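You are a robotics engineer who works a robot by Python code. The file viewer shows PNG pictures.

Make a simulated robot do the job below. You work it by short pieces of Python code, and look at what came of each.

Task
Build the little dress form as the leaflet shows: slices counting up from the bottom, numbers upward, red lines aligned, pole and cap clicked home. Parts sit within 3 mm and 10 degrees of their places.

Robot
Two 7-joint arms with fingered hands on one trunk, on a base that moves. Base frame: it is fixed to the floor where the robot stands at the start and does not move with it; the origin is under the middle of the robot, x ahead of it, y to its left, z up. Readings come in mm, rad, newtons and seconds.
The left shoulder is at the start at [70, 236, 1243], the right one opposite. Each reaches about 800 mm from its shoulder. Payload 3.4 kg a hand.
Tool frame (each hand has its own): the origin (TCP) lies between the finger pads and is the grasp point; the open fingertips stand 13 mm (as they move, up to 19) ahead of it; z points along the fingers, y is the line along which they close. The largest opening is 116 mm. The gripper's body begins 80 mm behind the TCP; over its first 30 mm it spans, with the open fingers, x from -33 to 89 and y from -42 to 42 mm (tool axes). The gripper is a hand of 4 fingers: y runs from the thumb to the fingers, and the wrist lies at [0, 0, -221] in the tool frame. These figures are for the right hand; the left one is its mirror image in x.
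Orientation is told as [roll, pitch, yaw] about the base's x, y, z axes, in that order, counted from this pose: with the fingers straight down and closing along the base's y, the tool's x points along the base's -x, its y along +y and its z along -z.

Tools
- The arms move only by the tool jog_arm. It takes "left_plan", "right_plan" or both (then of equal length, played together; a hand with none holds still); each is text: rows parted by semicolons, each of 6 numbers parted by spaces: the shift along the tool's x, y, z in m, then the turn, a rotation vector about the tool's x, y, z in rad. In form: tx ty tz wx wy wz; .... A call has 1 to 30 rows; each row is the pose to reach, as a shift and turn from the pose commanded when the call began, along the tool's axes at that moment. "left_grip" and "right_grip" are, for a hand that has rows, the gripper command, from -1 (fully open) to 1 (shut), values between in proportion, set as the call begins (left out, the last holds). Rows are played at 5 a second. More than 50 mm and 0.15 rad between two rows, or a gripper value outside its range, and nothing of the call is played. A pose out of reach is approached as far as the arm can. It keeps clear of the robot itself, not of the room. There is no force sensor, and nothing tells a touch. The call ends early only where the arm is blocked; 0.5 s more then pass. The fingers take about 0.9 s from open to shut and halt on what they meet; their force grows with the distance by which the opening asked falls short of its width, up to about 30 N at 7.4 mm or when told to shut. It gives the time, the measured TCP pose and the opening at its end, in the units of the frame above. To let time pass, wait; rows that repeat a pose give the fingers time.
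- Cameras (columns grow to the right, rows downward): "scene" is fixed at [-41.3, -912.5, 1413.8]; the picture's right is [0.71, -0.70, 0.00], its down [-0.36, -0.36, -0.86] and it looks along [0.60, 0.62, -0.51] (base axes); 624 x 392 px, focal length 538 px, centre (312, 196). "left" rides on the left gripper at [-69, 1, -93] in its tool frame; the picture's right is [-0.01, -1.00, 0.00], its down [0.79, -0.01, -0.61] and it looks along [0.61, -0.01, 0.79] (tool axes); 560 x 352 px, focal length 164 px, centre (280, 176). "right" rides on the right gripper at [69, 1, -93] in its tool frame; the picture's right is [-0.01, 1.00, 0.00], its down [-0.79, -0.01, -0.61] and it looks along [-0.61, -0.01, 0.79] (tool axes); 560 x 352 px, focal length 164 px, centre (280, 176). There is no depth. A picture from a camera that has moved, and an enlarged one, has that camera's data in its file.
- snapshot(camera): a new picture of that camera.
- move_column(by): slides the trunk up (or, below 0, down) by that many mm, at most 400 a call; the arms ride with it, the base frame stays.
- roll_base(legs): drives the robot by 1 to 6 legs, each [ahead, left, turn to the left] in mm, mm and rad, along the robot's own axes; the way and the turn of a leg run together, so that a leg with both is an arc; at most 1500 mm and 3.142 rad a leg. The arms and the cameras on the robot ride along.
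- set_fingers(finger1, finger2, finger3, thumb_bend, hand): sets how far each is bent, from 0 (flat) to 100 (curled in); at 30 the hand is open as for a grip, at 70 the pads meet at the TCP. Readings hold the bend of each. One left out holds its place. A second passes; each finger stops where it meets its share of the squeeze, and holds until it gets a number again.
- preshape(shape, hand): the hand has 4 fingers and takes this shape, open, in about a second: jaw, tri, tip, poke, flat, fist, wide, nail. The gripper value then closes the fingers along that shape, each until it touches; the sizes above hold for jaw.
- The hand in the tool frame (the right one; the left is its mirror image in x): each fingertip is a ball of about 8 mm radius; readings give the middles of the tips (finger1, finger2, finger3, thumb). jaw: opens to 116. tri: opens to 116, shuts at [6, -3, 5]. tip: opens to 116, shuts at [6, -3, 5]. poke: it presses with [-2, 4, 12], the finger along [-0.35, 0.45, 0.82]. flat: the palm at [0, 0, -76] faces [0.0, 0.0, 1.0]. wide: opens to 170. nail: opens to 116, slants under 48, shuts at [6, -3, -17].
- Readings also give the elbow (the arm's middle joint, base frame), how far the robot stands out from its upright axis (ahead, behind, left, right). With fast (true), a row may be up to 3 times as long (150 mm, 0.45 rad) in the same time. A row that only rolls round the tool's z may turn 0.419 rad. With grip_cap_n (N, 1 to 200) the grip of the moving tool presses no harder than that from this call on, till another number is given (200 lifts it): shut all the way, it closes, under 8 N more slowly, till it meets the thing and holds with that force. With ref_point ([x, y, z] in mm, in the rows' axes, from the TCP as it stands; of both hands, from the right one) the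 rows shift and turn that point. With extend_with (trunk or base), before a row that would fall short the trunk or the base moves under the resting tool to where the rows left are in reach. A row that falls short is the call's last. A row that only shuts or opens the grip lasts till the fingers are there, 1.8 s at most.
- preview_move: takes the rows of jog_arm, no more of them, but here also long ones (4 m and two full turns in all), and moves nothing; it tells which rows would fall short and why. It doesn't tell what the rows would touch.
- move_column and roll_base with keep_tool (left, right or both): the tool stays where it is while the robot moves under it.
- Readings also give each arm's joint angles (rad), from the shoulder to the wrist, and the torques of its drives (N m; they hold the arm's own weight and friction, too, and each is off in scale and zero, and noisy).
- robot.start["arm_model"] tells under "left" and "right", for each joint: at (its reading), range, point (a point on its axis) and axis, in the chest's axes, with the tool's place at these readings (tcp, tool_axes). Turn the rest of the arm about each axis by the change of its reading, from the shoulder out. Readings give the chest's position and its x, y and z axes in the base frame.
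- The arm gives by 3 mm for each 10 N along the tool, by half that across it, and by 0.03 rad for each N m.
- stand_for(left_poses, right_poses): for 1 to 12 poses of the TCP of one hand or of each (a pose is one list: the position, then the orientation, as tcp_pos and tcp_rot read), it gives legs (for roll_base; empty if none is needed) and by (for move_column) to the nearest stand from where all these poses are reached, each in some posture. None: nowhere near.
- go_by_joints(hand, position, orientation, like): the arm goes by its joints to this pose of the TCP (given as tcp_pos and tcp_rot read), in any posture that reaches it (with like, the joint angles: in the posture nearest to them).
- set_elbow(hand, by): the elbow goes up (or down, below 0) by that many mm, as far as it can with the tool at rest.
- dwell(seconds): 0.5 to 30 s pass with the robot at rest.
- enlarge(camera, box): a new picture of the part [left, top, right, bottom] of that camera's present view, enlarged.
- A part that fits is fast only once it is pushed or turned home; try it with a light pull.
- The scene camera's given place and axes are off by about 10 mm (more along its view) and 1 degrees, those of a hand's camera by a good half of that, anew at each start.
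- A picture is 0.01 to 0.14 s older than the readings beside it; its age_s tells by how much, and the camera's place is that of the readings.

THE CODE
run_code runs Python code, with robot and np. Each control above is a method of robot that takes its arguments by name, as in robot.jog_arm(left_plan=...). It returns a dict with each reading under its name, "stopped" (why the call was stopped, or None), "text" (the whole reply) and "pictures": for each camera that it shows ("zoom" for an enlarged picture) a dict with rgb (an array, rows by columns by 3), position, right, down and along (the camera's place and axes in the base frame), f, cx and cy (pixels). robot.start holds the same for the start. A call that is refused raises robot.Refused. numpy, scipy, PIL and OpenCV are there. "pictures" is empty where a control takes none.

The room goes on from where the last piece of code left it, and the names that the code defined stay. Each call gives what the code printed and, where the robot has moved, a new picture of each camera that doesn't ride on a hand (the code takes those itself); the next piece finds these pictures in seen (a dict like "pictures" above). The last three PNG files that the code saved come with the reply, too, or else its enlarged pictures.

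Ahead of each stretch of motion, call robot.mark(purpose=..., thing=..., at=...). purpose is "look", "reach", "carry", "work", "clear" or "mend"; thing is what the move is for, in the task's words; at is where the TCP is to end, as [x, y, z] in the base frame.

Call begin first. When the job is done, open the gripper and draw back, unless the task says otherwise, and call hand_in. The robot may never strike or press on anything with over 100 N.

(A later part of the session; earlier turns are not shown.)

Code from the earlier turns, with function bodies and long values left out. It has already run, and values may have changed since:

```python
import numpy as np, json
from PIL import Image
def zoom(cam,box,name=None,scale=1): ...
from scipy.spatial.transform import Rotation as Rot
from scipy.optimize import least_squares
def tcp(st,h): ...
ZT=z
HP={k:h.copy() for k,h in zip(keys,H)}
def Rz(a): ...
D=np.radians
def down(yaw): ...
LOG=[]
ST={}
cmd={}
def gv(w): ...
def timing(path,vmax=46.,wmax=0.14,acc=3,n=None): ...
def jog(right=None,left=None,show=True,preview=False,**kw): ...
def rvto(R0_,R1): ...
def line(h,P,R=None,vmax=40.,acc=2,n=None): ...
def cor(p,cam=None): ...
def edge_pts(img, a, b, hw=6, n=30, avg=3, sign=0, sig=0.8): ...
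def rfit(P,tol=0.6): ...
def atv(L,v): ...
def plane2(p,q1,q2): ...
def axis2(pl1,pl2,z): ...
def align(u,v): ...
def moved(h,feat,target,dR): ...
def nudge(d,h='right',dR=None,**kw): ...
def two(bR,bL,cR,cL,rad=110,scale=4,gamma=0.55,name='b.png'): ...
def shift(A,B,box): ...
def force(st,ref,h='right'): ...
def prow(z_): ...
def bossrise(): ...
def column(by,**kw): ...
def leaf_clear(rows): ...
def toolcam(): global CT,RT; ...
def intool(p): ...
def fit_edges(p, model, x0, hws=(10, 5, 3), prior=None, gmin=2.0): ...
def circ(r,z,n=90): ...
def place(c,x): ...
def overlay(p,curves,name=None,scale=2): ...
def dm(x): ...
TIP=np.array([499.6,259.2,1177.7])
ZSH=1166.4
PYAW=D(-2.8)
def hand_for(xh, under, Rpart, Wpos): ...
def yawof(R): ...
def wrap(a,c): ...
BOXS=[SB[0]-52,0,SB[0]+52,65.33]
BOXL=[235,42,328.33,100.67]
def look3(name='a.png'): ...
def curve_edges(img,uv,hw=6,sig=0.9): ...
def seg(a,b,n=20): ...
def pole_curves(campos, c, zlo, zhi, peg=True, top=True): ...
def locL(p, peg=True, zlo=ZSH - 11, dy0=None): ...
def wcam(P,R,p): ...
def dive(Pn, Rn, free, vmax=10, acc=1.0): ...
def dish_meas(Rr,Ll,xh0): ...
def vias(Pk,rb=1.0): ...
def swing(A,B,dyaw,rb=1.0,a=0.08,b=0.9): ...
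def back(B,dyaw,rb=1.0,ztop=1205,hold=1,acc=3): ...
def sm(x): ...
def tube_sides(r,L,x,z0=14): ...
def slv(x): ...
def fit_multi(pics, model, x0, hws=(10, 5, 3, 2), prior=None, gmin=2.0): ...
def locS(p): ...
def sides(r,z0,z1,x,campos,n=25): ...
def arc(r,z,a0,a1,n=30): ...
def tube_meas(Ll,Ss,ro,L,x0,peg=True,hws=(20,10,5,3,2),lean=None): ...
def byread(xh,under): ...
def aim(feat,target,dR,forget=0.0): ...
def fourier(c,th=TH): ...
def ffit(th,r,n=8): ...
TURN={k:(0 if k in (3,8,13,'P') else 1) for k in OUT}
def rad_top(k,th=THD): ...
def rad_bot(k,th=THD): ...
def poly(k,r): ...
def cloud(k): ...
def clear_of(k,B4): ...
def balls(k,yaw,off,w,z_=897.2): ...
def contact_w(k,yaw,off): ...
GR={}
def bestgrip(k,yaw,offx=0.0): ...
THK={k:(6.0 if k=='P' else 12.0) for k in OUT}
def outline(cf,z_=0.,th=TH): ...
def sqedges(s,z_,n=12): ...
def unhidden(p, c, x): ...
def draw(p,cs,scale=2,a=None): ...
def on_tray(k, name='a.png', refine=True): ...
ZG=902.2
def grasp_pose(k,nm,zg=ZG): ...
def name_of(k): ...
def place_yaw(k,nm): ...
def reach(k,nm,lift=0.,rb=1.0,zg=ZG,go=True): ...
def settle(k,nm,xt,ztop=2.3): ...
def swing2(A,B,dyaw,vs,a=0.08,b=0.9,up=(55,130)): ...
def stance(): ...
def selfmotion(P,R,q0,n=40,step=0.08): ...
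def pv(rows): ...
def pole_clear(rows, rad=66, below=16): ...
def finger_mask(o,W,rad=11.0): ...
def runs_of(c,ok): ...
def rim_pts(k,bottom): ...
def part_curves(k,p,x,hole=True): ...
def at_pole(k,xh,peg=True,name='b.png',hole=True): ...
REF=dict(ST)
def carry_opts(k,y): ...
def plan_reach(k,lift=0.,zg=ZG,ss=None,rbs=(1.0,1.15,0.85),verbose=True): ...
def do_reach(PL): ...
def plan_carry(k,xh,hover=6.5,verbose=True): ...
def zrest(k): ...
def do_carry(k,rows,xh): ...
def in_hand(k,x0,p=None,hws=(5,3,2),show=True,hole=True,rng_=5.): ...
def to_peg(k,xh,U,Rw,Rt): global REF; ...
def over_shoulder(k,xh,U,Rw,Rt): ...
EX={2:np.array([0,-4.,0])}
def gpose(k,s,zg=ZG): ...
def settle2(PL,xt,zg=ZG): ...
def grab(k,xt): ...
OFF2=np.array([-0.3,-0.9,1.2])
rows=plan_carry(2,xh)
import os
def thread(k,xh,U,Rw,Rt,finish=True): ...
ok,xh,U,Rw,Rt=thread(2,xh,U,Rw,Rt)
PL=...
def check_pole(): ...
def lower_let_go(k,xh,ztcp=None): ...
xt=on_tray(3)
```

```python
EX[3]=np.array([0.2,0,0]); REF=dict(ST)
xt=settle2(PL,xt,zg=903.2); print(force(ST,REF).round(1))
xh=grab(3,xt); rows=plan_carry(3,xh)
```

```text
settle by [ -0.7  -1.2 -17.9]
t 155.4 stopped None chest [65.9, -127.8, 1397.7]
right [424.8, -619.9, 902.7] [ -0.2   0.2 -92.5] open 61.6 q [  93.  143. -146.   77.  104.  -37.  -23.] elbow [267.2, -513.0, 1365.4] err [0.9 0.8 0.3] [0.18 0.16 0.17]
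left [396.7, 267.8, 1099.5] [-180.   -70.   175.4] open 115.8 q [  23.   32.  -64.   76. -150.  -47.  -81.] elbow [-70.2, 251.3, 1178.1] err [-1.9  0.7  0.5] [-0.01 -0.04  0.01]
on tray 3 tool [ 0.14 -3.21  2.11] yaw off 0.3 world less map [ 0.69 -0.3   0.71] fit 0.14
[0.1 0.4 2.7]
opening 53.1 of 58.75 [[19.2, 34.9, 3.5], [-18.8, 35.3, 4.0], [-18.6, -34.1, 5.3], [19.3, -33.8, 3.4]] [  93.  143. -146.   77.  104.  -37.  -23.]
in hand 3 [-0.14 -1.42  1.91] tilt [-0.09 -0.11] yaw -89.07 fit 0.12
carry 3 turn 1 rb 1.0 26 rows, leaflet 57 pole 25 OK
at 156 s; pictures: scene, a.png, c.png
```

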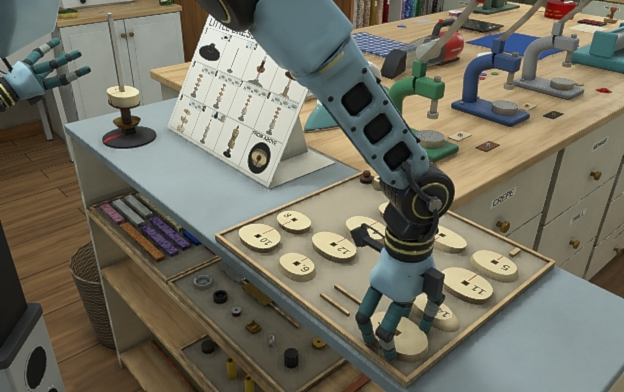

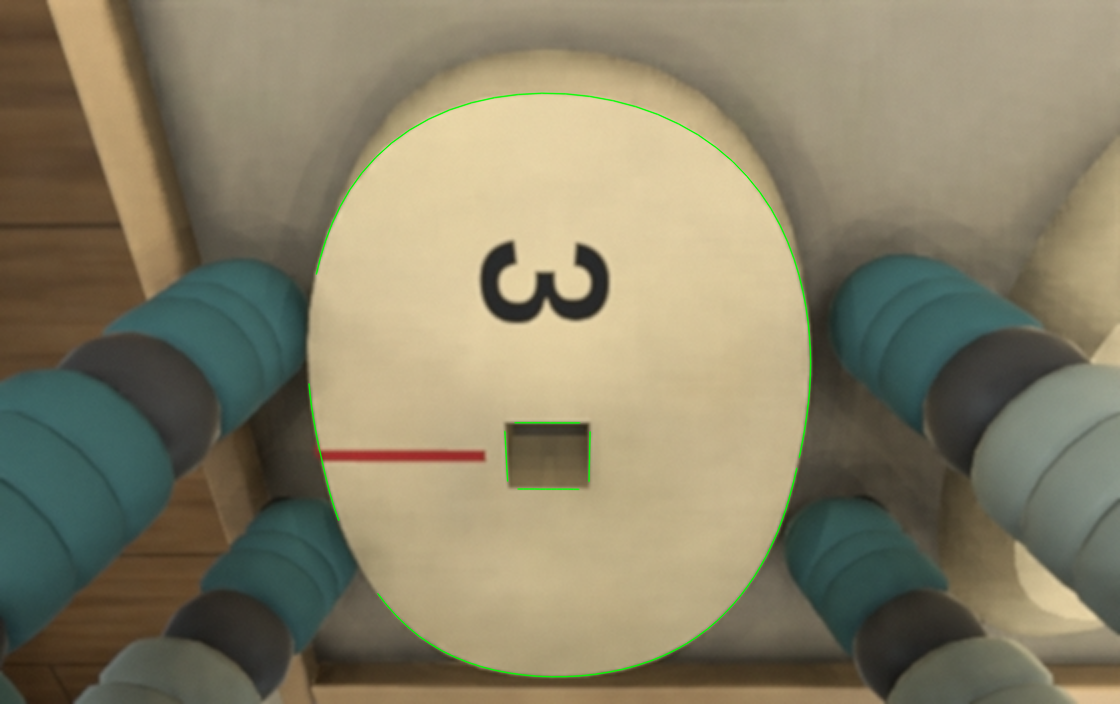

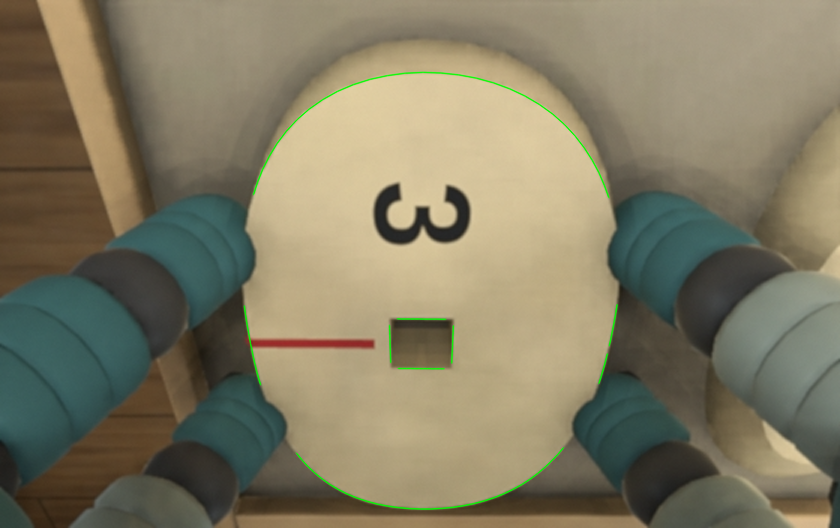

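```python
def good(U,Rw,Rt): return np.abs((U-TIP)[:2]).max()<5 and 3<U[2]-TIP[2]<12 and np.degrees(np.linalg.norm(rvto(Rw,Rt)))<5
xh,U,Rw,Rt=do_carry(3,rows,xh); ok=False
if good(U,Rw,Rt): ok,xh,U,Rw,Rt=thread(3,xh,U,Rw,Rt)
if ok: PL=plan_reach(4)
```

```text
t 162.4 stopped None chest [66.4, -123.5, 1399.2]
right [499.6, 263.5, 1196.7] [  0.1  -0.1 -92.1] open 52.5 q [ 85.   5. -74.  51.  75. -98.  92.] elbow [469.3, -43.2, 1381.7] err [-1.7  3.3 -0.2] [-0.21  0.06 -0.2 ]
left [397.8, 268.8, 1097.7] [-179.6  -70.   175. ] open 115.8 q [  23.   32.  -63.   76. -151.  -47.  -81.] elbow [-70.5, 250.6, 1178.7] err [-0.8  1.7 -1.3] [-0.13 -0.03 -0.01]
in hand 3 [-0.32 -1.47  3.05] tilt [-0.16 -0.91] yaw -88.94 fit 0.15
underside less tip [0.3  3.62 4.64] less readings [ 1.96 -0.39  0.69] turn needed deg [ 0.1  -0.86  0.02] fit 0.32 0.26 left cam [-0.56 -0.29]
t 164.1 stopped None chest [66.6, -123.3, 1400.2]
right [500.8, 257.9, 1182.5] [  1.3   0.2 -91.7] open 52.5 q [ 83.   7. -74.  55.  74. -97.  94.] elbow [475.2, -48.9, 1369.5] err [ 0.   1.4 -0.5] [-0.   -0.3   0.12]
left [397.6, 268.9, 1098.5] [-179.6  -70.   175. ] open 115.8 q [  23.   32.  -63.   76. -151.  -47.  -81.] elbow [-70.5, 250.6, 1178.7] err [-1.   1.8 -0.5] [-0.15 -0.03  0.05]
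in hand 3 [-0.22 -1.48  3.1 ] tilt [-0.14 -0.83] yaw -88.89 fit 0.17
underside less tip [ 0.46 -1.55 -8.8 ] less readings [ 0.62 -0.15  1.53] turn needed deg [-0.31  0.29 -0.68] fit 0.23 0.29 left cam [ 0.17 -0.21]
in hand 3 [-0.1  -1.51  3.01] tilt [ 0.16 -0.71] yaw -88.78 fit 0.12
force [-0.3 -0.2 -0.9] tcp [500.1, 259.3, 1175.0] err [-0.2  1.2  0.5]
threaded
eased [0. 0.] force [-2.2 -1.1 -2.9] tcp [499.6, 258.3, 1111.6]
reach 4 s -1 rb 1.0 turn -1 23 rows, leaflet 51 OK ['OK', ' row 17, 18, 19, 20, 21, 22, 23, 24, 25 (row 17: joint 7 at its end (1']
at 168 s; pictures: scene, d.png
```

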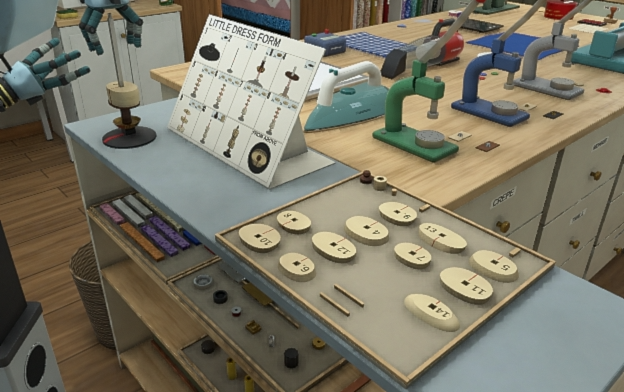

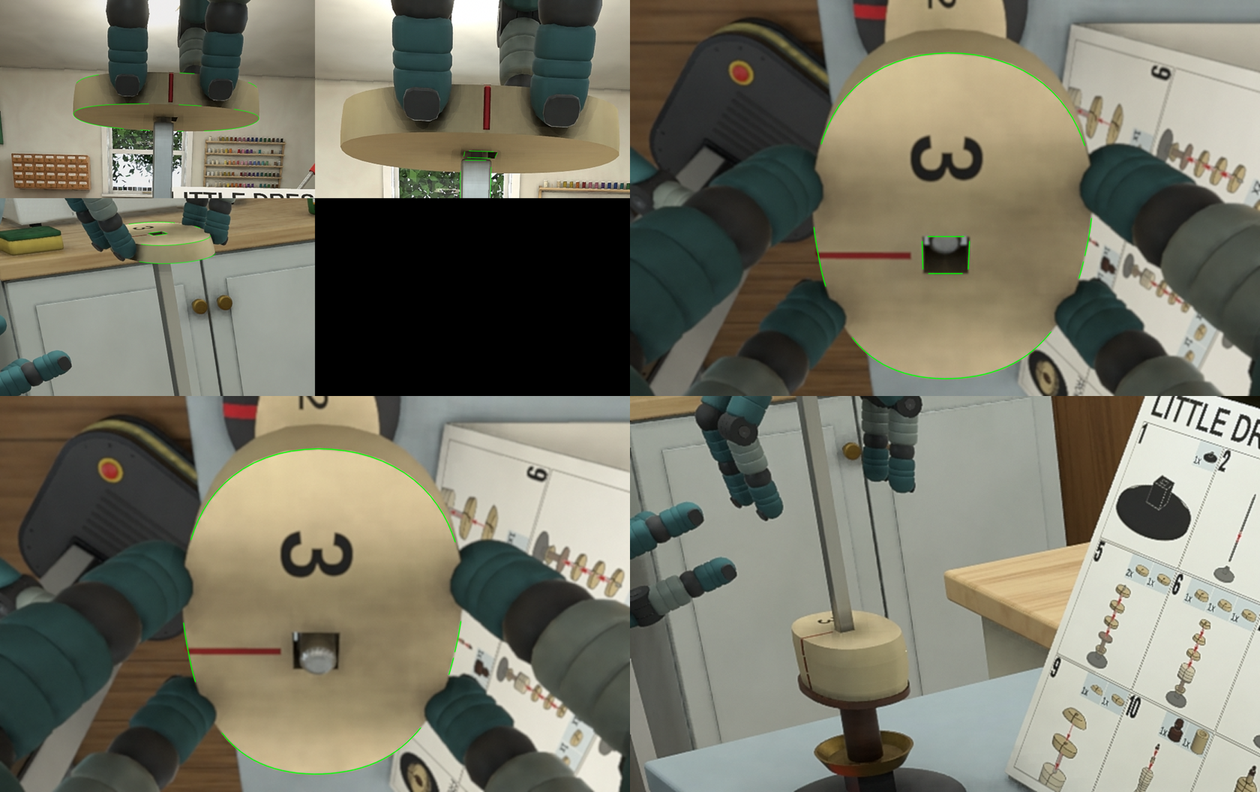

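```python
def lower_let_go(k,xh,ztcp=None):
    z=max(1110,zrest(k)+xh[2]+0.5) if ztcp is None else ztcp
    P,R=cmd['right']; W=P+R@place(np.array([0,0,6.]),xh); N=np.array([499.9,260.7 if np.sin(yawof(R))>0 else 259.7])
    d=np.clip(0.6*(N-W[:2])*min(1,(P[2]-z)/50),-1.5,1.5)
    jog(dive(np.r_[P[:2]+d,z],R,P[2]-z,vmax=18,acc=2),show=False); print('W',W[:2].round(1),'eased',d.round(1),'force',force(ST,REF).round(1),'tcp',ST['right_tcp_pos'])
    robot.mark(purpose='clear',thing=name_of(k),at=[float(v) for v in cmd['right'][0].round()])
    jog([cmd['right']],right_grip=gv(GR[k,'short'][3]+14),show=False)
    zoom('scene',[60,20,240,133],'b.png',1.5)
do_reach(PL); xt=on_tray(4); check_pole()
def near(PL,xt,zg=ZG,tol=3.5):
    G,R,w,y=gpose(PL['k'],PL['s'],zg); d=xt[:3]-R.T@(np.r_[HP[PL['k']][:2],ZT]-G); print('grasp error in tool',d.round(1))
    return abs(d[0])<4.5 and abs(d[1])<tol and -2.2<d[2]<1.3
if near(PL,xt): xh=grab(4,xt); rows=plan_carry(4,xh); os.remove('a.png')
```

```text
t 174.3 stopped None chest [66.7, -127.5, 1401.0]
right [595.2, -417.5, 903.1] [ -0.1  -0.1 -92.5] open 64.1 q [  64.  100. -128.   90.  101.  -26.   29.] elbow [458.5, -454.6, 1395.9] err [2.4 4.6 0.9] [-0.05  0.12  0.17]
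left [398.4, 266.6, 1097.9] [-179.8  -70.   175.3] open 115.8 q [  23.   32.  -63.   76. -151.  -47.  -81.] elbow [-70.6, 250.0, 1180.2] err [-0.2 -0.5 -1.1] [-0.07 -0.04  0.06]
on tray 4 tool [-3.53 -0.95  3.43] yaw off -0.12 world less map [ 0.44  1.12 -0.23] fit 0.15
pole: scene sideways, up [-0.04  0.42] fit 0.14 | left [0.06 0.63]
grasp error in tool [-3.6 -1.8  1.1]
opening 47.9 of 54.625 [[19.7, 30.9, 5.1], [-19.0, 33.3, 2.7], [-18.8, -33.1, 5.5], [19.0, -30.9, 3.8]] [  64.  100. -128.   90.  101.  -26.   29.]
in hand 4 [-4.05  0.5   3.31] tilt [0.16 0.43] yaw -90.43 fit 0.13
carry 4 turn 179 rb 1.0 28 rows, leaflet 48 pole 23 OK
at 176 s; pictures: scene, c.png
```

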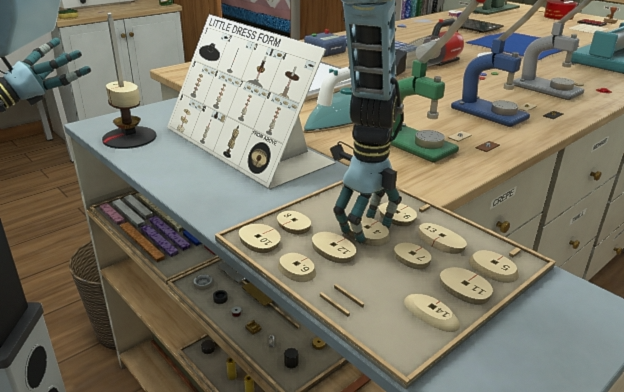

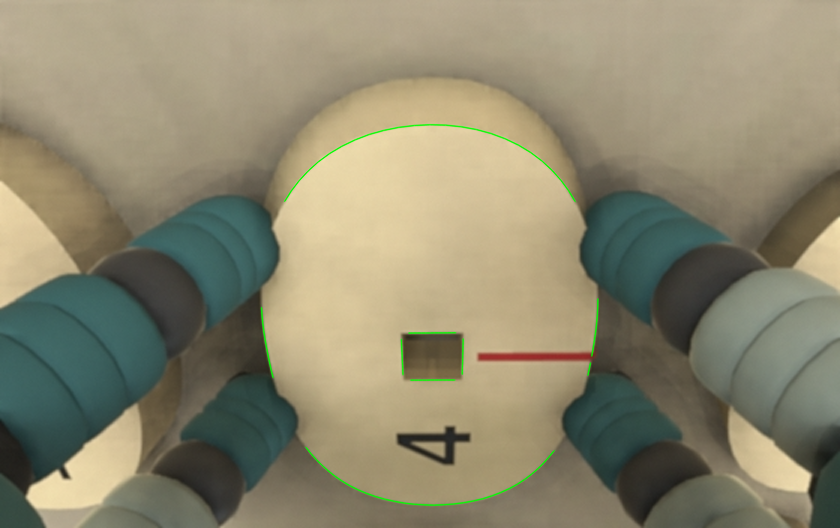

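```python
def test_lift(k,xh,h=14):
    robot.mark(purpose='carry',thing=name_of(k),at=[500.,259.,float(max(1110,zrest(k)+2))])
    jog(line('right',cmd['right'][0]+[0,0,h],vmax=10,acc=1),show=False); print('opening',ST['right_opening'],ST['right_fingertips'])
    xh,img=in_hand(k,xh); Image.fromarray(img).save('c.png'); return xh
xh=test_lift(4,xh); rows=plan_carry(4,xh)
```

```text
opening 47.9 [[19.7, 30.9, 5.1], [-19.0, 33.3, 2.7], [-18.8, -33.1, 5.5], [19.0, -30.9, 3.8]]
in hand 4 [-4.09  0.59  3.43] tilt [0.21 0.44] yaw -90.35 fit 0.16
carry 4 turn 180 rb 1.0 28 rows, leaflet 51 pole 24 OK
at 177 s; pictures: scene, c.png
```

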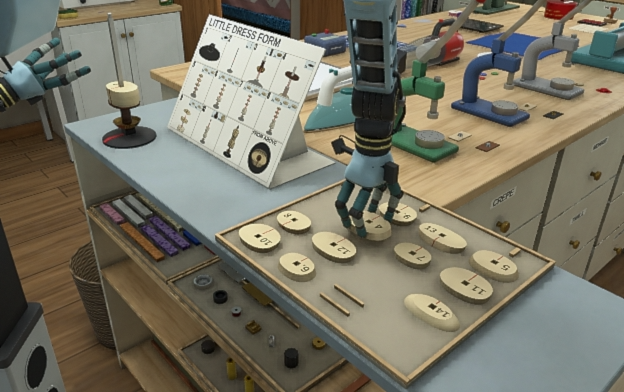

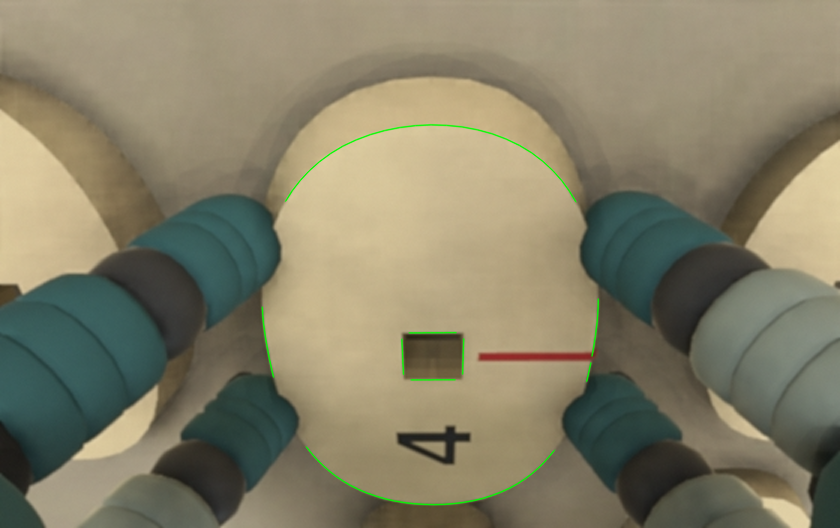

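```python
xh,U,Rw,Rt=do_carry(4,rows,xh); ok=False
if good(U,Rw,Rt): ok,xh,U,Rw,Rt=thread(4,xh,U,Rw,Rt)
```

```text
t 183.6 stopped None chest [66.8, -123.3, 1399.3]
right [499.9, 255.6, 1199.1] [-0.6 -0.1 86.8] open 46.3 q [ 86.   8. -76.  56.  78. -98. -84.] elbow [480.9, -51.9, 1382.4] err [-0.3 -0.4  0.7] [-0.17 -0.18 -0.05]
left [397.6, 267.3, 1099.7] [-179.6  -70.1  175.1] open 115.8 q [  23.   32.  -63.   77. -151.  -47.  -81.] elbow [-72.1, 249.2, 1177.1] err [-1.   0.2  0.7] [-0.14  0.08  0.1 ]
in hand 4 [-4.75  0.37  5.32] tilt [-1.07  2.02] yaw -90.28 fit 0.13
underside less tip [ 0.29 -0.8   4.74] less readings [ 0.3  -2.16  0.65] turn needed deg [-0.96 -1.26 -0.27] fit 0.24 0.2 left cam [0.72 1.67]
t 184.5 stopped None chest [66.9, -123.3, 1399.3]
right [501.1, 256.5, 1185.6] [-1.9  0.6 86.8] open 46.2 q [ 85.   7. -78.  55.  77. -97. -84.] elbow [474.6, -49.1, 1380.7] err [ 1.5 -0.5  1.2] [ 0.09 -0.2   0.23]
left [397.7, 267.3, 1099.7] [-179.6  -70.1  175.1] open 115.8 q [  23.   32.  -63.   77. -151.  -47.  -81.] elbow [-72.1, 249.2, 1177.1] err [-0.9  0.2  0.7] [-0.14  0.08  0.1 ]
in hand 4 [-4.79  0.36  5.46] tilt [-1.17  2.  ] yaw -90.37 fit 0.14
underside less tip [ 0.96  0.72 -8.69] less readings [-0.64 -1.35  0.93] turn needed deg [-0.17  0.05  0.05] fit 0.25 0.19 left cam [0.78 1.51]
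in hand 4 [-4.78  0.31  5.41] tilt [-1.1   2.14] yaw -90.29 fit 0.08
force [ 0.1  0.2 -0.1] tcp [498.7, 256.7, 1176.3] err [0.1 0.4 0.5]
threaded
STOPPED clock: 187.1
left_tcp_pos: [398.7, 269.7, 1097.0]
left_tcp_rot: [-3.132, -1.223, 3.056]
left_opening: 115.8
left_shape: jaw
left_bend: [30.0, 30.0, 30.0, 30.0]
left_fingertips: [[-18.8, 66.4, 5.0], [19.9, 66.2, 5.0], [19.3, -66.5, 5.3], [-18.7, -65.9, 4.3]]
left_joint angles: [0.393, 0.565, -1.107, 1.337, -2.63, -0.822, -1.412]
left_joint torques: [7.16, 1.44, 3.25, 4.01, 0.23, -0.79, 0.0]
left_elbow: [-72.6, 250.1, 1181.1]
right_tcp_pos: [502.7, 261.4, 1143.2]
right_tcp_rot: [-0.065, -0.002, 1.518]
right_opening: 20.2
right_shape: jaw
right_bend: [73.0, 72.0, 72.0, 64.0]
right_fingertips: [[1
W [498.7 261.1] eased [ 0.7 -0.2] force [-0.2 -0.2  0.5] tcp [502.7, 261.4, 1143.2]
at 188 s; pictures: scene, d.png
```

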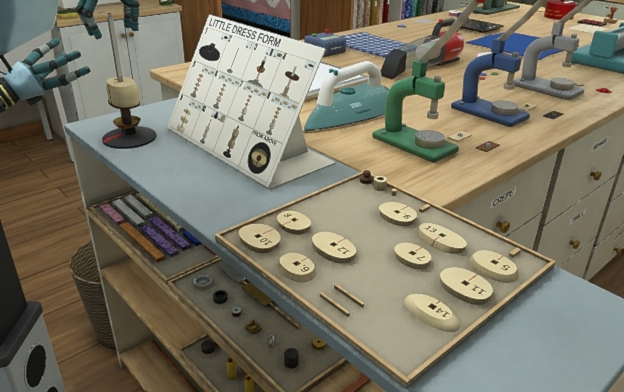

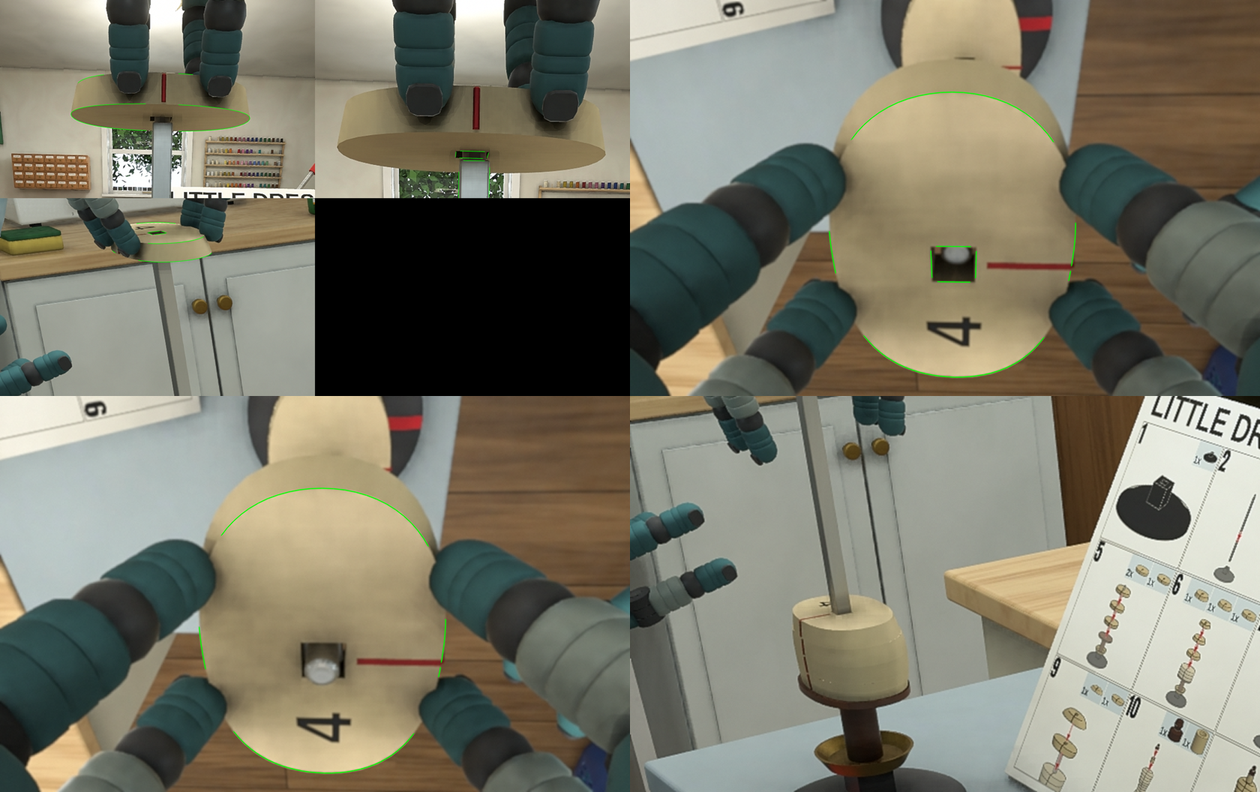

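```python
print(LOG[-2][0]['stopped']); print(LOG[-2][0]['text'][600:]); print('----'); print(ST['text'][500:])
print(cmd['right'][0]); check_pole()
zoom('right',[140,60,420,236],'a.png',1.5); zoom('scene',[70,60,190,135.4],'b.png',1.5)
```

```text
stopped in row 6 (right hand): the arm was blocked; the commanded pose is now the measured one
9.0, 4.2, -1.4], [-19.1, 7.5, -0.3], [-18.9, -7.3, -1.0], [18.3, -10.8, 0.2]]
right_joint angles: [1.417, 0.12, -1.403, 0.972, 1.292, -1.607, -1.454]
right_joint torques: [12.59, -0.41, 4.3, 0.65, -0.01, 0.0, -0.02]
right_elbow: [476.2, -48.2, 1365.4]
right joints allow a turn about the tool's z of: [4.538, -1.396]
trunk travel left (down, up): [-909.0, 31.0]
robot x, y, heading: [67.8, -126.8, 0.802]
stands out: [639.0, 263.0, 437.0, 312.0]
chest position: [69.0, -121.7, 1400.3]
chest axes: [[0.6959, 0.7181, -0.0053], [-0.7181, 0.696, -0.0002], [0.0036, 0.004, 1.0]]
stopped in row 6 (right hand): the arm was blocked; the commanded pose is now the measured one
----
18]
right_opening: 69.3
right_shape: jaw
right_bend: [46.0, 47.0, 46.0, 46.0]
right_fingertips: [[18.8, 42.3, 5.4], [-18.4, 42.8, 5.2], [-19.3, -42.2, 5.1], [17.9, -42.4, 5.1]]
right_joint angles: [1.415, 0.12, -1.398, 0.962, 1.297, -1.604, -1.464]
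right_joint torques: [12.65, 0.2, 4.37, 1.37, -0.08, -0.03, 0.03]
right_elbow: [472.8, -48.5, 1362.8]
right joints allow a turn about the tool's z of: [4.538, -1.396]
trunk travel left (down, up): [-909.0, 31.0]
robot x, y, heading: [67.6, -127.0, 0.802]
stands out: [647.0, 263.0, 437.0, 311.0]
chest position: [66.2, -123.0, 1400.1]
chest axes: [[0.6958, 0.7183, -0.0033], [-0.7183, 0.6958, -0.0006], [0.0019, 0.0028, 1.0]]
[ 499.345  256.081 1110.   ]
pole: scene sideways, up [-0.06  0.27] fit 0.15 | left [0.74 1.8 ]
at 188 s; pictures: a.png, b.png
```

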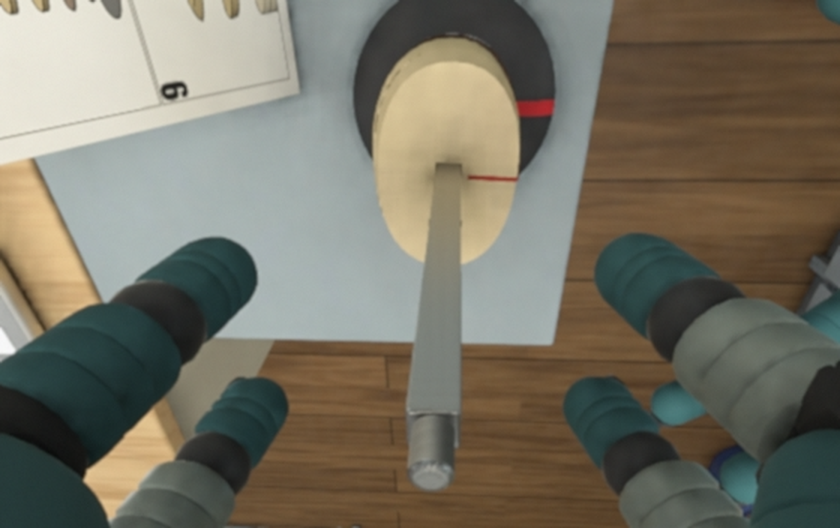

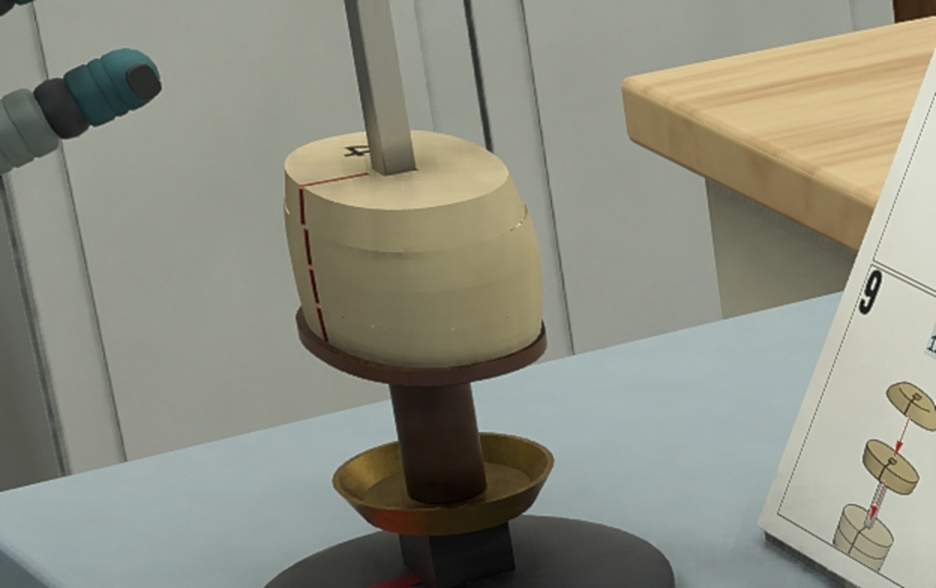

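```python
import re,ast
def resync():
    P0,R0=tcp(ST,'right'); cmd['right']=(P0,R0); T=np.array(ST['right_fingertips']); obs=[]
    y=yawof(R0)
    for tgt in ([500,259,1200],[600,-500,950],[680,-330,930],[450,-600,950],[450,0,1050],[620,-50,1240],[450,300,1050],[560,-400,1100]):
        for dy in (0,-60):
            path=[(P0+(np.array(tgt)-P0)*t,Rz(D(dy)*t)@R0) for t in (0.5,1.)]
            txt=jog(path,preview=True)
            if 'every row' not in txt: continue
            F=np.array(ast.literal_eval(re.search(r'right fingertips.*?(\[\[.*?\]\])',txt,re.S).group(1)))
            obs.append((R0.T@(path[-1][0]-P0),R0.T@path[-1][1],F))
    def f(x):
        R=Rot.from_rotvec(x[3:]).as_matrix()@R0; return np.concatenate([(P0+x[:3]+(t+T@Q.T)@R.T-F).ravel() for t,Q,F in obs])
    s=least_squares(f,np.zeros(6)); cmd['right']=(P0+s.x[:3],Rot.from_rotvec(s.x[3:]).as_matrix()@R0)
    print(len(obs),'previews; commanded less measured',s.x[:3].round(2),np.degrees(s.x[3:]).round(2),'rms',s.fun.std().round(2),cmd['right'][0].round(1))
resync()
```

```text
13 previews; commanded less measured [-0.94 -0.93  0.5 ] [-0.13 -0.3  -0.11] rms 0.41 [ 501.2  260.2 1145.5]
at 188 s; pictures: scene
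```

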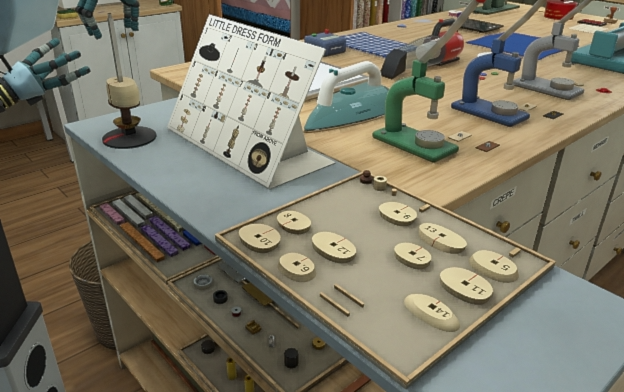

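```python
def lower_let_go(k,xh,by=17.):
    P,R=cmd['right']; z=max(P[2]-by,zrest(k)+xh[2]+0.5)
    r=jog(line('right',np.r_[P[:2],z],vmax=9,acc=1),show=False); print('force',force(ST,REF).round(1),'tcp',ST['right_tcp_pos'],'opening',ST['right_opening'])
    if r['stopped']: raise RuntimeError('stopped')
    robot.mark(purpose='clear',thing=name_of(k),at=[float(v) for v in cmd['right'][0].round()])
    jog([cmd['right']],right_grip=gv(GR[k,'short'][3]+14),show=False)
    zoom('scene',[60,20,240,133],'b.png',1.5)
ZL=901.7
PL=plan_reach(5,lift=16,zg=ZL+150)
if PL:
    robot.mark(purpose='reach',thing='slice 5',at=[float(v) for v in (PL['G']-[0,0,166]).round()])
    jog(PL['rows'],right_grip=gv(PL['w'])); print(ST['right_tcp_pos'])
```

```text
reach 5 s -1 rb 1.0 turn -180 27 rows, leaflet 71 OK ['OK', ' row 21, 22, 23, 24, 25, 26, 27 (row 21: joint 2, 7 at its end (1 is a']
t 195.1 stopped None chest [67.6, -127.0, 1402.1]
right [667.4, -630.1, 1064.8] [  0.1   0.1 -92.7] open 58.3 q [  99.  113. -121.   44.  104.  -72.  -22.] elbow [414.7, -479.8, 1373.4] err [ 2.1  0.7 -2.9] [ 0.05 -0.12 -0.  ]
left [396.4, 266.3, 1098.1] [-179.7  -70.1  175.3] open 115.8 q [  23.   32.  -64.   75. -151.  -48.  -80.] elbow [-70.3, 248.0, 1181.7] err [-2.2 -0.8 -0.9] [-0.1   0.14  0.23]
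[667.4, -630.1, 1064.8]
at 195 s; pictures: scene
```

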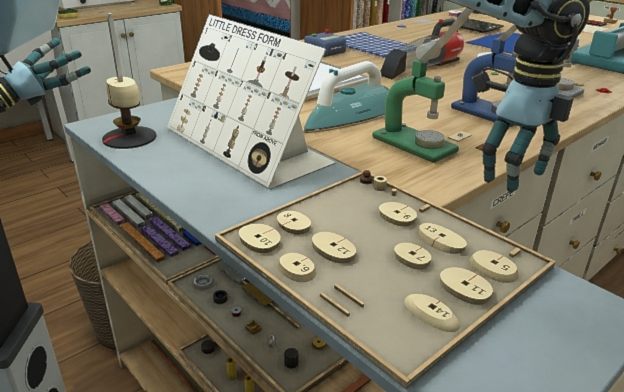

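```python
column(-150); xt=on_tray(5)
```

```text
t 197.5 stopped None chest [66.2, -128.1, 1253.6]
right [667.2, -629.5, 915.1] [  0.    0.1 -92.7] open 58.3 q [  99.  113. -121.   44.  104.  -72.  -22.] elbow [412.1, -477.4, 1224.8] err [ 1.9  1.3 -2.6] [ 0.06 -0.   -0.  ]
left [397.1, 265.5, 948.4] [-179.7  -70.   175.3] open 115.8 q [  23.   32.  -64.   76. -151.  -48.  -81.] elbow [-68.5, 247.8, 1029.0] err [-1.5 -1.6 -0.6] [-0.09  0.02  0.12]
on tray 5 tool [-1.86 -2.34 14.82] yaw off 0.07 world less map [-0.68 -0.39  0.38] fit 0.14
at 198 s; pictures: scene, a.png
```

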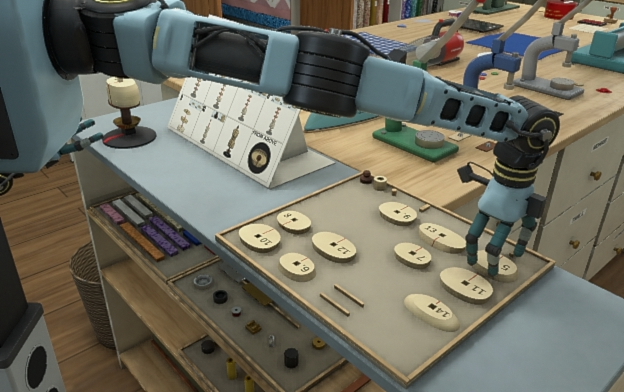

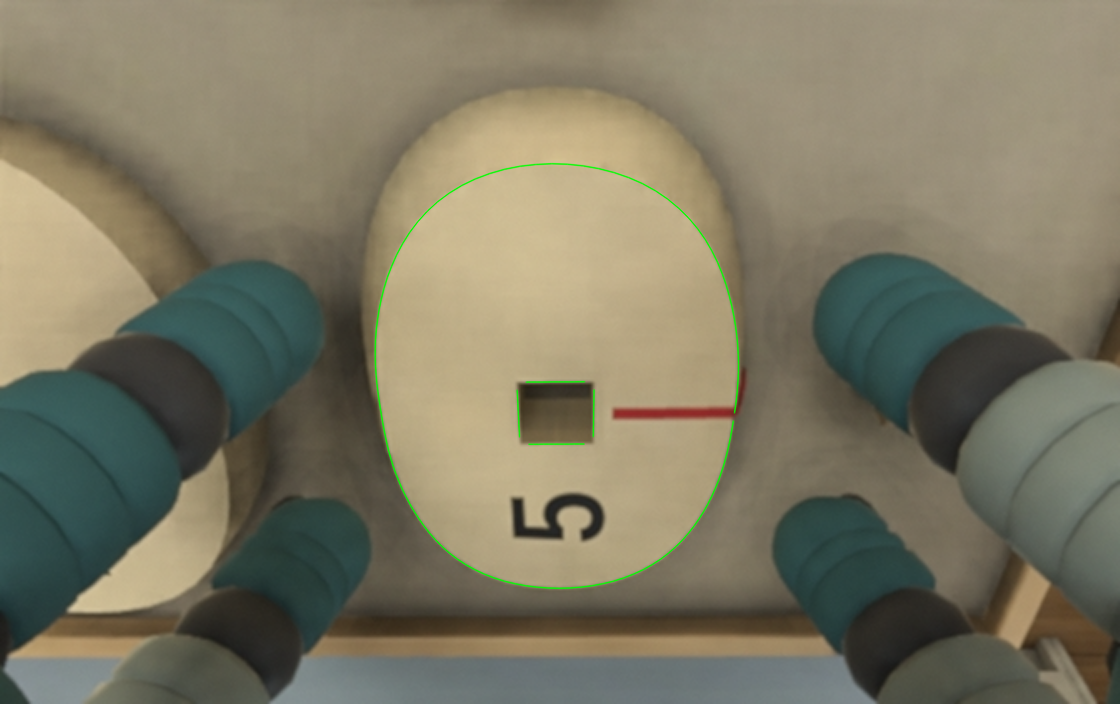

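```python
def grab(k,xt,cap=12):
    robot.mark(purpose='reach',thing=name_of(k),at=[float(v) for v in cmd['right'][0].round()])
    jog([cmd['right']]*2,right_grip=1.0,grip_cap_n=cap,show=False); print('opening',ST['right_opening'],'of',GR[k,'short'][3],ST['right_fingertips'],np.degrees(ST['right_joint angles']).round())
    xh,img=in_hand(k,xt); Image.fromarray(img).save('c.png'); return xh
REF=dict(ST); xt=settle2(PL,xt,zg=901.2); print(force(ST,REF).round(1))
if xt[2]<2.6 and abs(xt[0])<2.5: xh=grab(5,xt,8); os.remove('a.png')
```

```text
settle by [ -2.6  -1.7 -13.5]
t 198.7 stopped None chest [66.1, -127.9, 1253.8]
right [663.6, -630.2, 901.2] [  0.    0.1 -92.7] open 58.3 q [ 102.  113. -125.   42.  105.  -70.  -23.] elbow [415.7, -481.6, 1217.3] err [ 0.9  2.4 -3. ] [ 0.06 -0.   -0.  ]
left [396.9, 265.4, 948.0] [-179.7  -70.   175.3] open 115.8 q [  23.   32.  -64.   75. -151.  -48.  -81.] elbow [-70.9, 249.1, 1028.8] err [-1.7 -1.7 -1. ] [-0.09  0.02  0.12]
on tray 5 tool [-0.09  1.04  1.46] yaw off 0.08 world less map [-0.82  0.5  -0.16] fit 0.15
[0.1 0.  0.2]
opening 43.9 of 47.875 [[18.9, 29.3, 3.8], [-18.9, 29.6, 4.7], [-19.0, -29.2, 3.7], [19.6, -29.7, 4.0]] [ 102.  113. -125.   42.  105.  -70.  -23.]
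in hand 5 [ 0.34 -0.12  1.43] tilt [ 0.   -0.14] yaw -88.81 fit 0.14
at 200 s; pictures: scene, c.png
```

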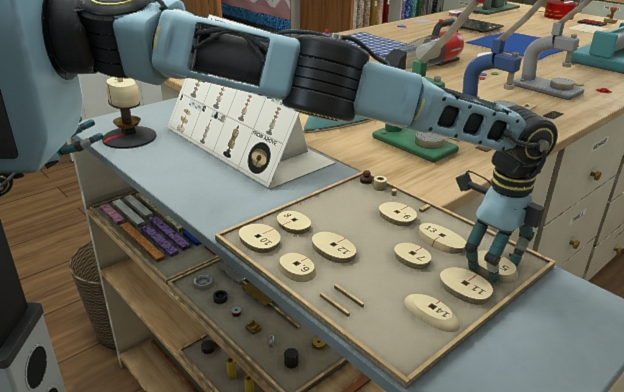

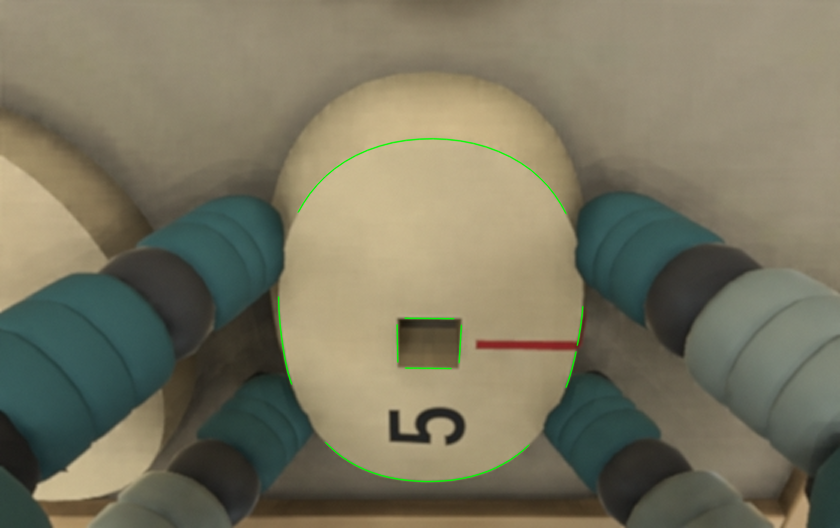

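```python
robot.mark(purpose='carry',thing='slice 5',at=[500.,259.,1160.])
column(147); xh,img=in_hand(5,xh); Image.fromarray(img).save('c.png'); print(ST['right_fingertips'])
rows=plan_carry(5,xh)
```

```text
t 202.7 stopped None chest [65.2, -127.8, 1399.6]
right [663.8, -632.0, 1045.7] [  0.    0.1 -92.7] open 43.9 q [ 102.  113. -126.   42.  105.  -70.  -23.] elbow [415.1, -479.9, 1365.2] err [ 1.1  0.6 -5.5] [ 0.11 -0.01 -0.  ]
left [397.5, 266.1, 1094.1] [-179.8  -70.   175.3] open 115.8 q [  23.   32.  -63.   75. -151.  -48.  -80.] elbow [-69.5, 248.1, 1178.7] err [-1.1 -1.  -1.9] [-0.07  0.02  0.12]
in hand 5 [ 0.28 -0.14  1.84] tilt [-0.29 -0.01] yaw -88.97 fit 0.14
[[18.9, 29.3, 3.8], [-18.9, 29.6, 4.7], [-19.0, -29.2, 3.7], [19.6, -29.7, 4.0]]
carry 5 turn -179 rb 1.0 28 rows, leaflet 78 pole 25  row 18, 19, 20, 21, 22, 23, 24, 25, 26, 27, 28, 29 (row 18: joint 2, 7 at its end (1 is at the shou
carry 5 turn -179 rb 1.15 28 rows, leaflet 66 pole 24  row 18, 19, 20, 21, 22, 23, 24, 25, 26, 27, 28, 29 (row 18: joint 2, 7 at its end (1 is at the shou
carry 5 turn -179 rb 0.85 28 rows, leaflet 93 pole 25  row 17, 18, 19, 20, 21, 22, 23, 24, 25, 26, 27, 28, 29 (row 17: joint 2, 7 at its end (1 is at the 
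carry 5 turn 181 rb 1.0 28 rows, leaflet 76 pole 25 OK
at 203 s; pictures: scene, c.png
```

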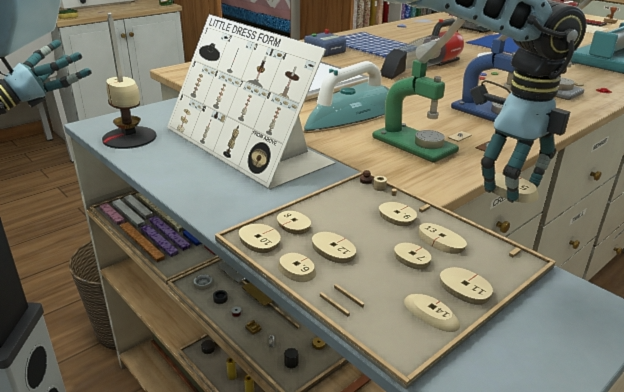

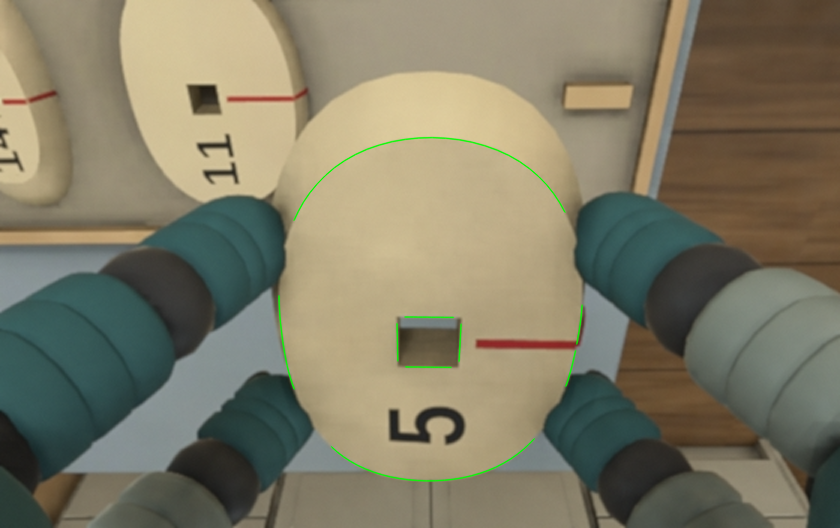

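```python
def good(U,Rw,Rt): return np.abs((U-TIP)[:2]).max()<5.5 and 2.5<U[2]-TIP[2]<15 and np.degrees(np.linalg.norm(rvto(Rw,Rt)))<5
_pc=plan_carry
def plan_carry(k,xh,hover=7.5,verbose=True):
    A=cmd['right']; Rpart=down(PYAW+np.pi*TURN[k]); Rp=Rot.from_rotvec(xh[3:6]).as_matrix(); R=Rpart@Rp.T
    B=(TIP+[0,0,hover]-R@place(np.array([0,0,THK[k]]),xh)-OFF2,R); d0=wrap(yawof(R)-yawof(A[1]),0)
    ds=[d0] if not TURN[k] else ([wrap(d0,np.pi),wrap(d0,-np.pi)])
    for d_ in ds:
        for rb in (1.0,1.15,0.85):
            rows=timing(swing(A,B,d_,rb),vmax=47,wmax=0.146); lc=leaf_clear(rows); pc=pole_clear(rows)
            t='too many rows' if len(rows)>30 else pv(rows+[(np.r_[B[0][:2],1150],R)] if len(rows)<30 else rows)
            if verbose: print('carry',k,'turn',round(np.degrees(d_)),'rb',rb,len(rows),'rows, leaflet',round(lc),'pole',round(pc),t[:100])
            if t=='OK' and lc>25 and pc>8: return rows
rows=plan_carry(5,xh,hover=10.)
xh,U,Rw,Rt=do_carry(5,rows,xh); ok=False
if good(U,Rw,Rt): ok,xh,U,Rw,Rt=thread(5,xh,U,Rw,Rt)
if ok: PL=plan_reach(6,lift=16,zg=ZL)
```

```text
carry 5 turn 181 rb 1.0 28 rows, leaflet 76 pole 28 OK
t 209.8 stopped None chest [66.8, -124.4, 1397.0]
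right [502.6, 261.6, 1194.9] [ 0.   0.5 88.4] open 43.1 q [ 87.   5. -79.  50.  81. -97. -88.] elbow [473.6, -40.4, 1387.9] err [ 2.8  1.2 -5.4] [-0.17 -0.    0.12]
left [395.5, 267.3, 1093.7] [-179.6  -70.   175.2] open 115.8 q [  22.   32.  -63.   76. -151.  -47.  -81.] elbow [-71.0, 249.1, 1176.1] err [-3.1  0.2 -2.3] [-0.15  0.03  0.22]
in hand 5 [-0.07 -0.43  3.48] tilt [-0.34  0.87] yaw -89.02 fit 0.17
underside less tip [3.05 1.15 2.88] less readings [-0.17 -1.19  1.16] turn needed deg [ 0.43 -1.03 -0.33] fit 0.24 0.22 left cam [0.74 0.49]
t 210.8 stopped None chest [66.7, -123.5, 1401.1]
right [497.5, 259.9, 1182.5] [-0.7 -0.1 87.9] open 43.1 q [ 86.   7. -81.  54.  81. -95. -85.] elbow [475.3, -49.3, 1385.8] err [ 1.1  0.8 -5.6] [-0.11  0.27  0.05]
left [395.6, 267.6, 1093.7] [-179.6  -70.   175.2] open 115.8 q [  22.   32.  -63.   76. -151.  -48.  -81.] elbow [-73.9, 247.1, 1179.5] err [-3.   0.5 -2.3] [-0.15  0.03  0.22]
in hand 5 [-0.04 -0.51  3.46] tilt [-0.32  0.97] yaw -88.99 fit 0.23
underside less tip [-1.28 -0.59 -9.05] less readings [ 0.34 -1.35  1.6 ] turn needed deg [-0.18 -0.35  0.28] fit 0.26 0.2 left cam [0.78 0.3 ]
in hand 5 [-0.12 -0.5   3.46] tilt [-0.41  1.24] yaw -88.74 fit 0.14
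force [ 0.4 -0.9 -0.1] tcp [498.5, 260.0, 1175.9] err [ 0.9  0.3 -3.9]
threaded
force [-1.2 -0.1 -0.2] tcp [498.8, 260.3, 1158.5] opening 43.1
reach 6 s -1 rb 1.0 turn -181 27 rows, leaflet 53 OK ['OK', ' row 20, 21, 22, 23, 24, 25, 26, 27 (row 20: joint 2, 7 at its end (1 ']
at 214 s; pictures: scene, d.png
```

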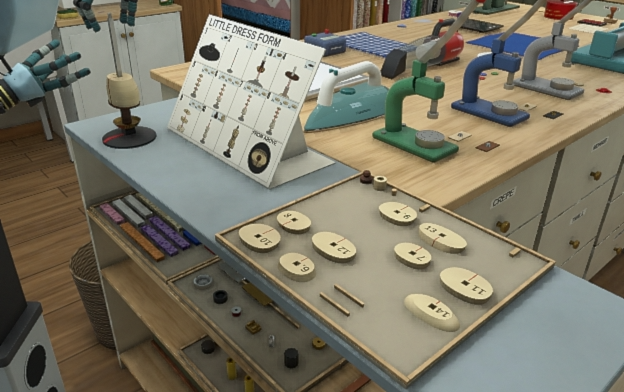

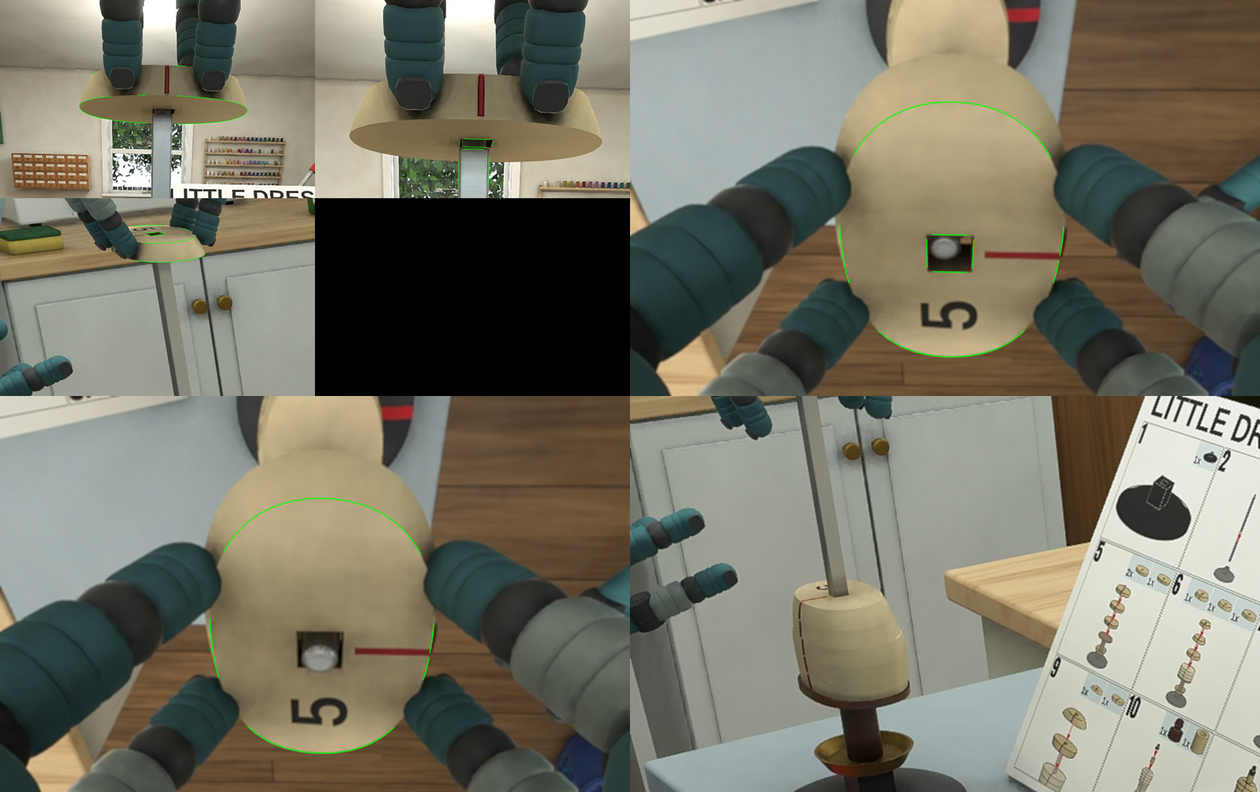

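```python
c0=cmd['right']; resync(); print((cmd['right'][0]-c0[0]).round(1),np.degrees(rvto(c0[1],cmd['right'][1])).round(2))
PL=plan_reach(6,lift=16,zg=ZL)
if PL: do_reach(PL); xt=on_tray(6); check_pole()
```

```text
14 previews; commanded less measured [1.07 0.58 0.25] [ 0.09 -0.31 -0.02] rms 0.5 [ 498.8  260.9 1158.8]
[ 1.1  1.2 -4.1] [-0.02 -0.04  0.03]
reach 6 s -1 rb 1.0 turn -181 27 rows, leaflet 53 OK ['OK', ' row 20, 21, 22, 23, 24, 25, 26, 27 (row 20: joint 2, 7 at its end (1 ']
t 220.9 stopped None chest [66.6, -126.9, 1401.1]
right [431.2, -414.8, 917.4] [ -0.1  -0.2 -92.4] open 47.5 q [  71.  123. -145.  118.   48.  -25.   65.] elbow [360.6, -502.1, 1422.4] err [ 0.2 -0.4 -0.3] [-0.17  0.12  0.28]
left [397.0, 266.7, 1096.4] [-179.7  -70.   175.2] open 115.8 q [  23.   32.  -64.   75. -151.  -48.  -80.] elbow [-68.1, 247.3, 1178.5] err [-1.6 -0.4  0.4] [-0.09  0.02  0.  ]
on tray 6 tool [ 0.88 -0.19 17.46] yaw off -0.05 world less map [0.3  0.45 0.04] fit 0.13
pole: scene sideways, up [-0.07  0.42] fit 0.13 | left [0.98 0.15]
at 221 s; pictures: scene, a.png
```

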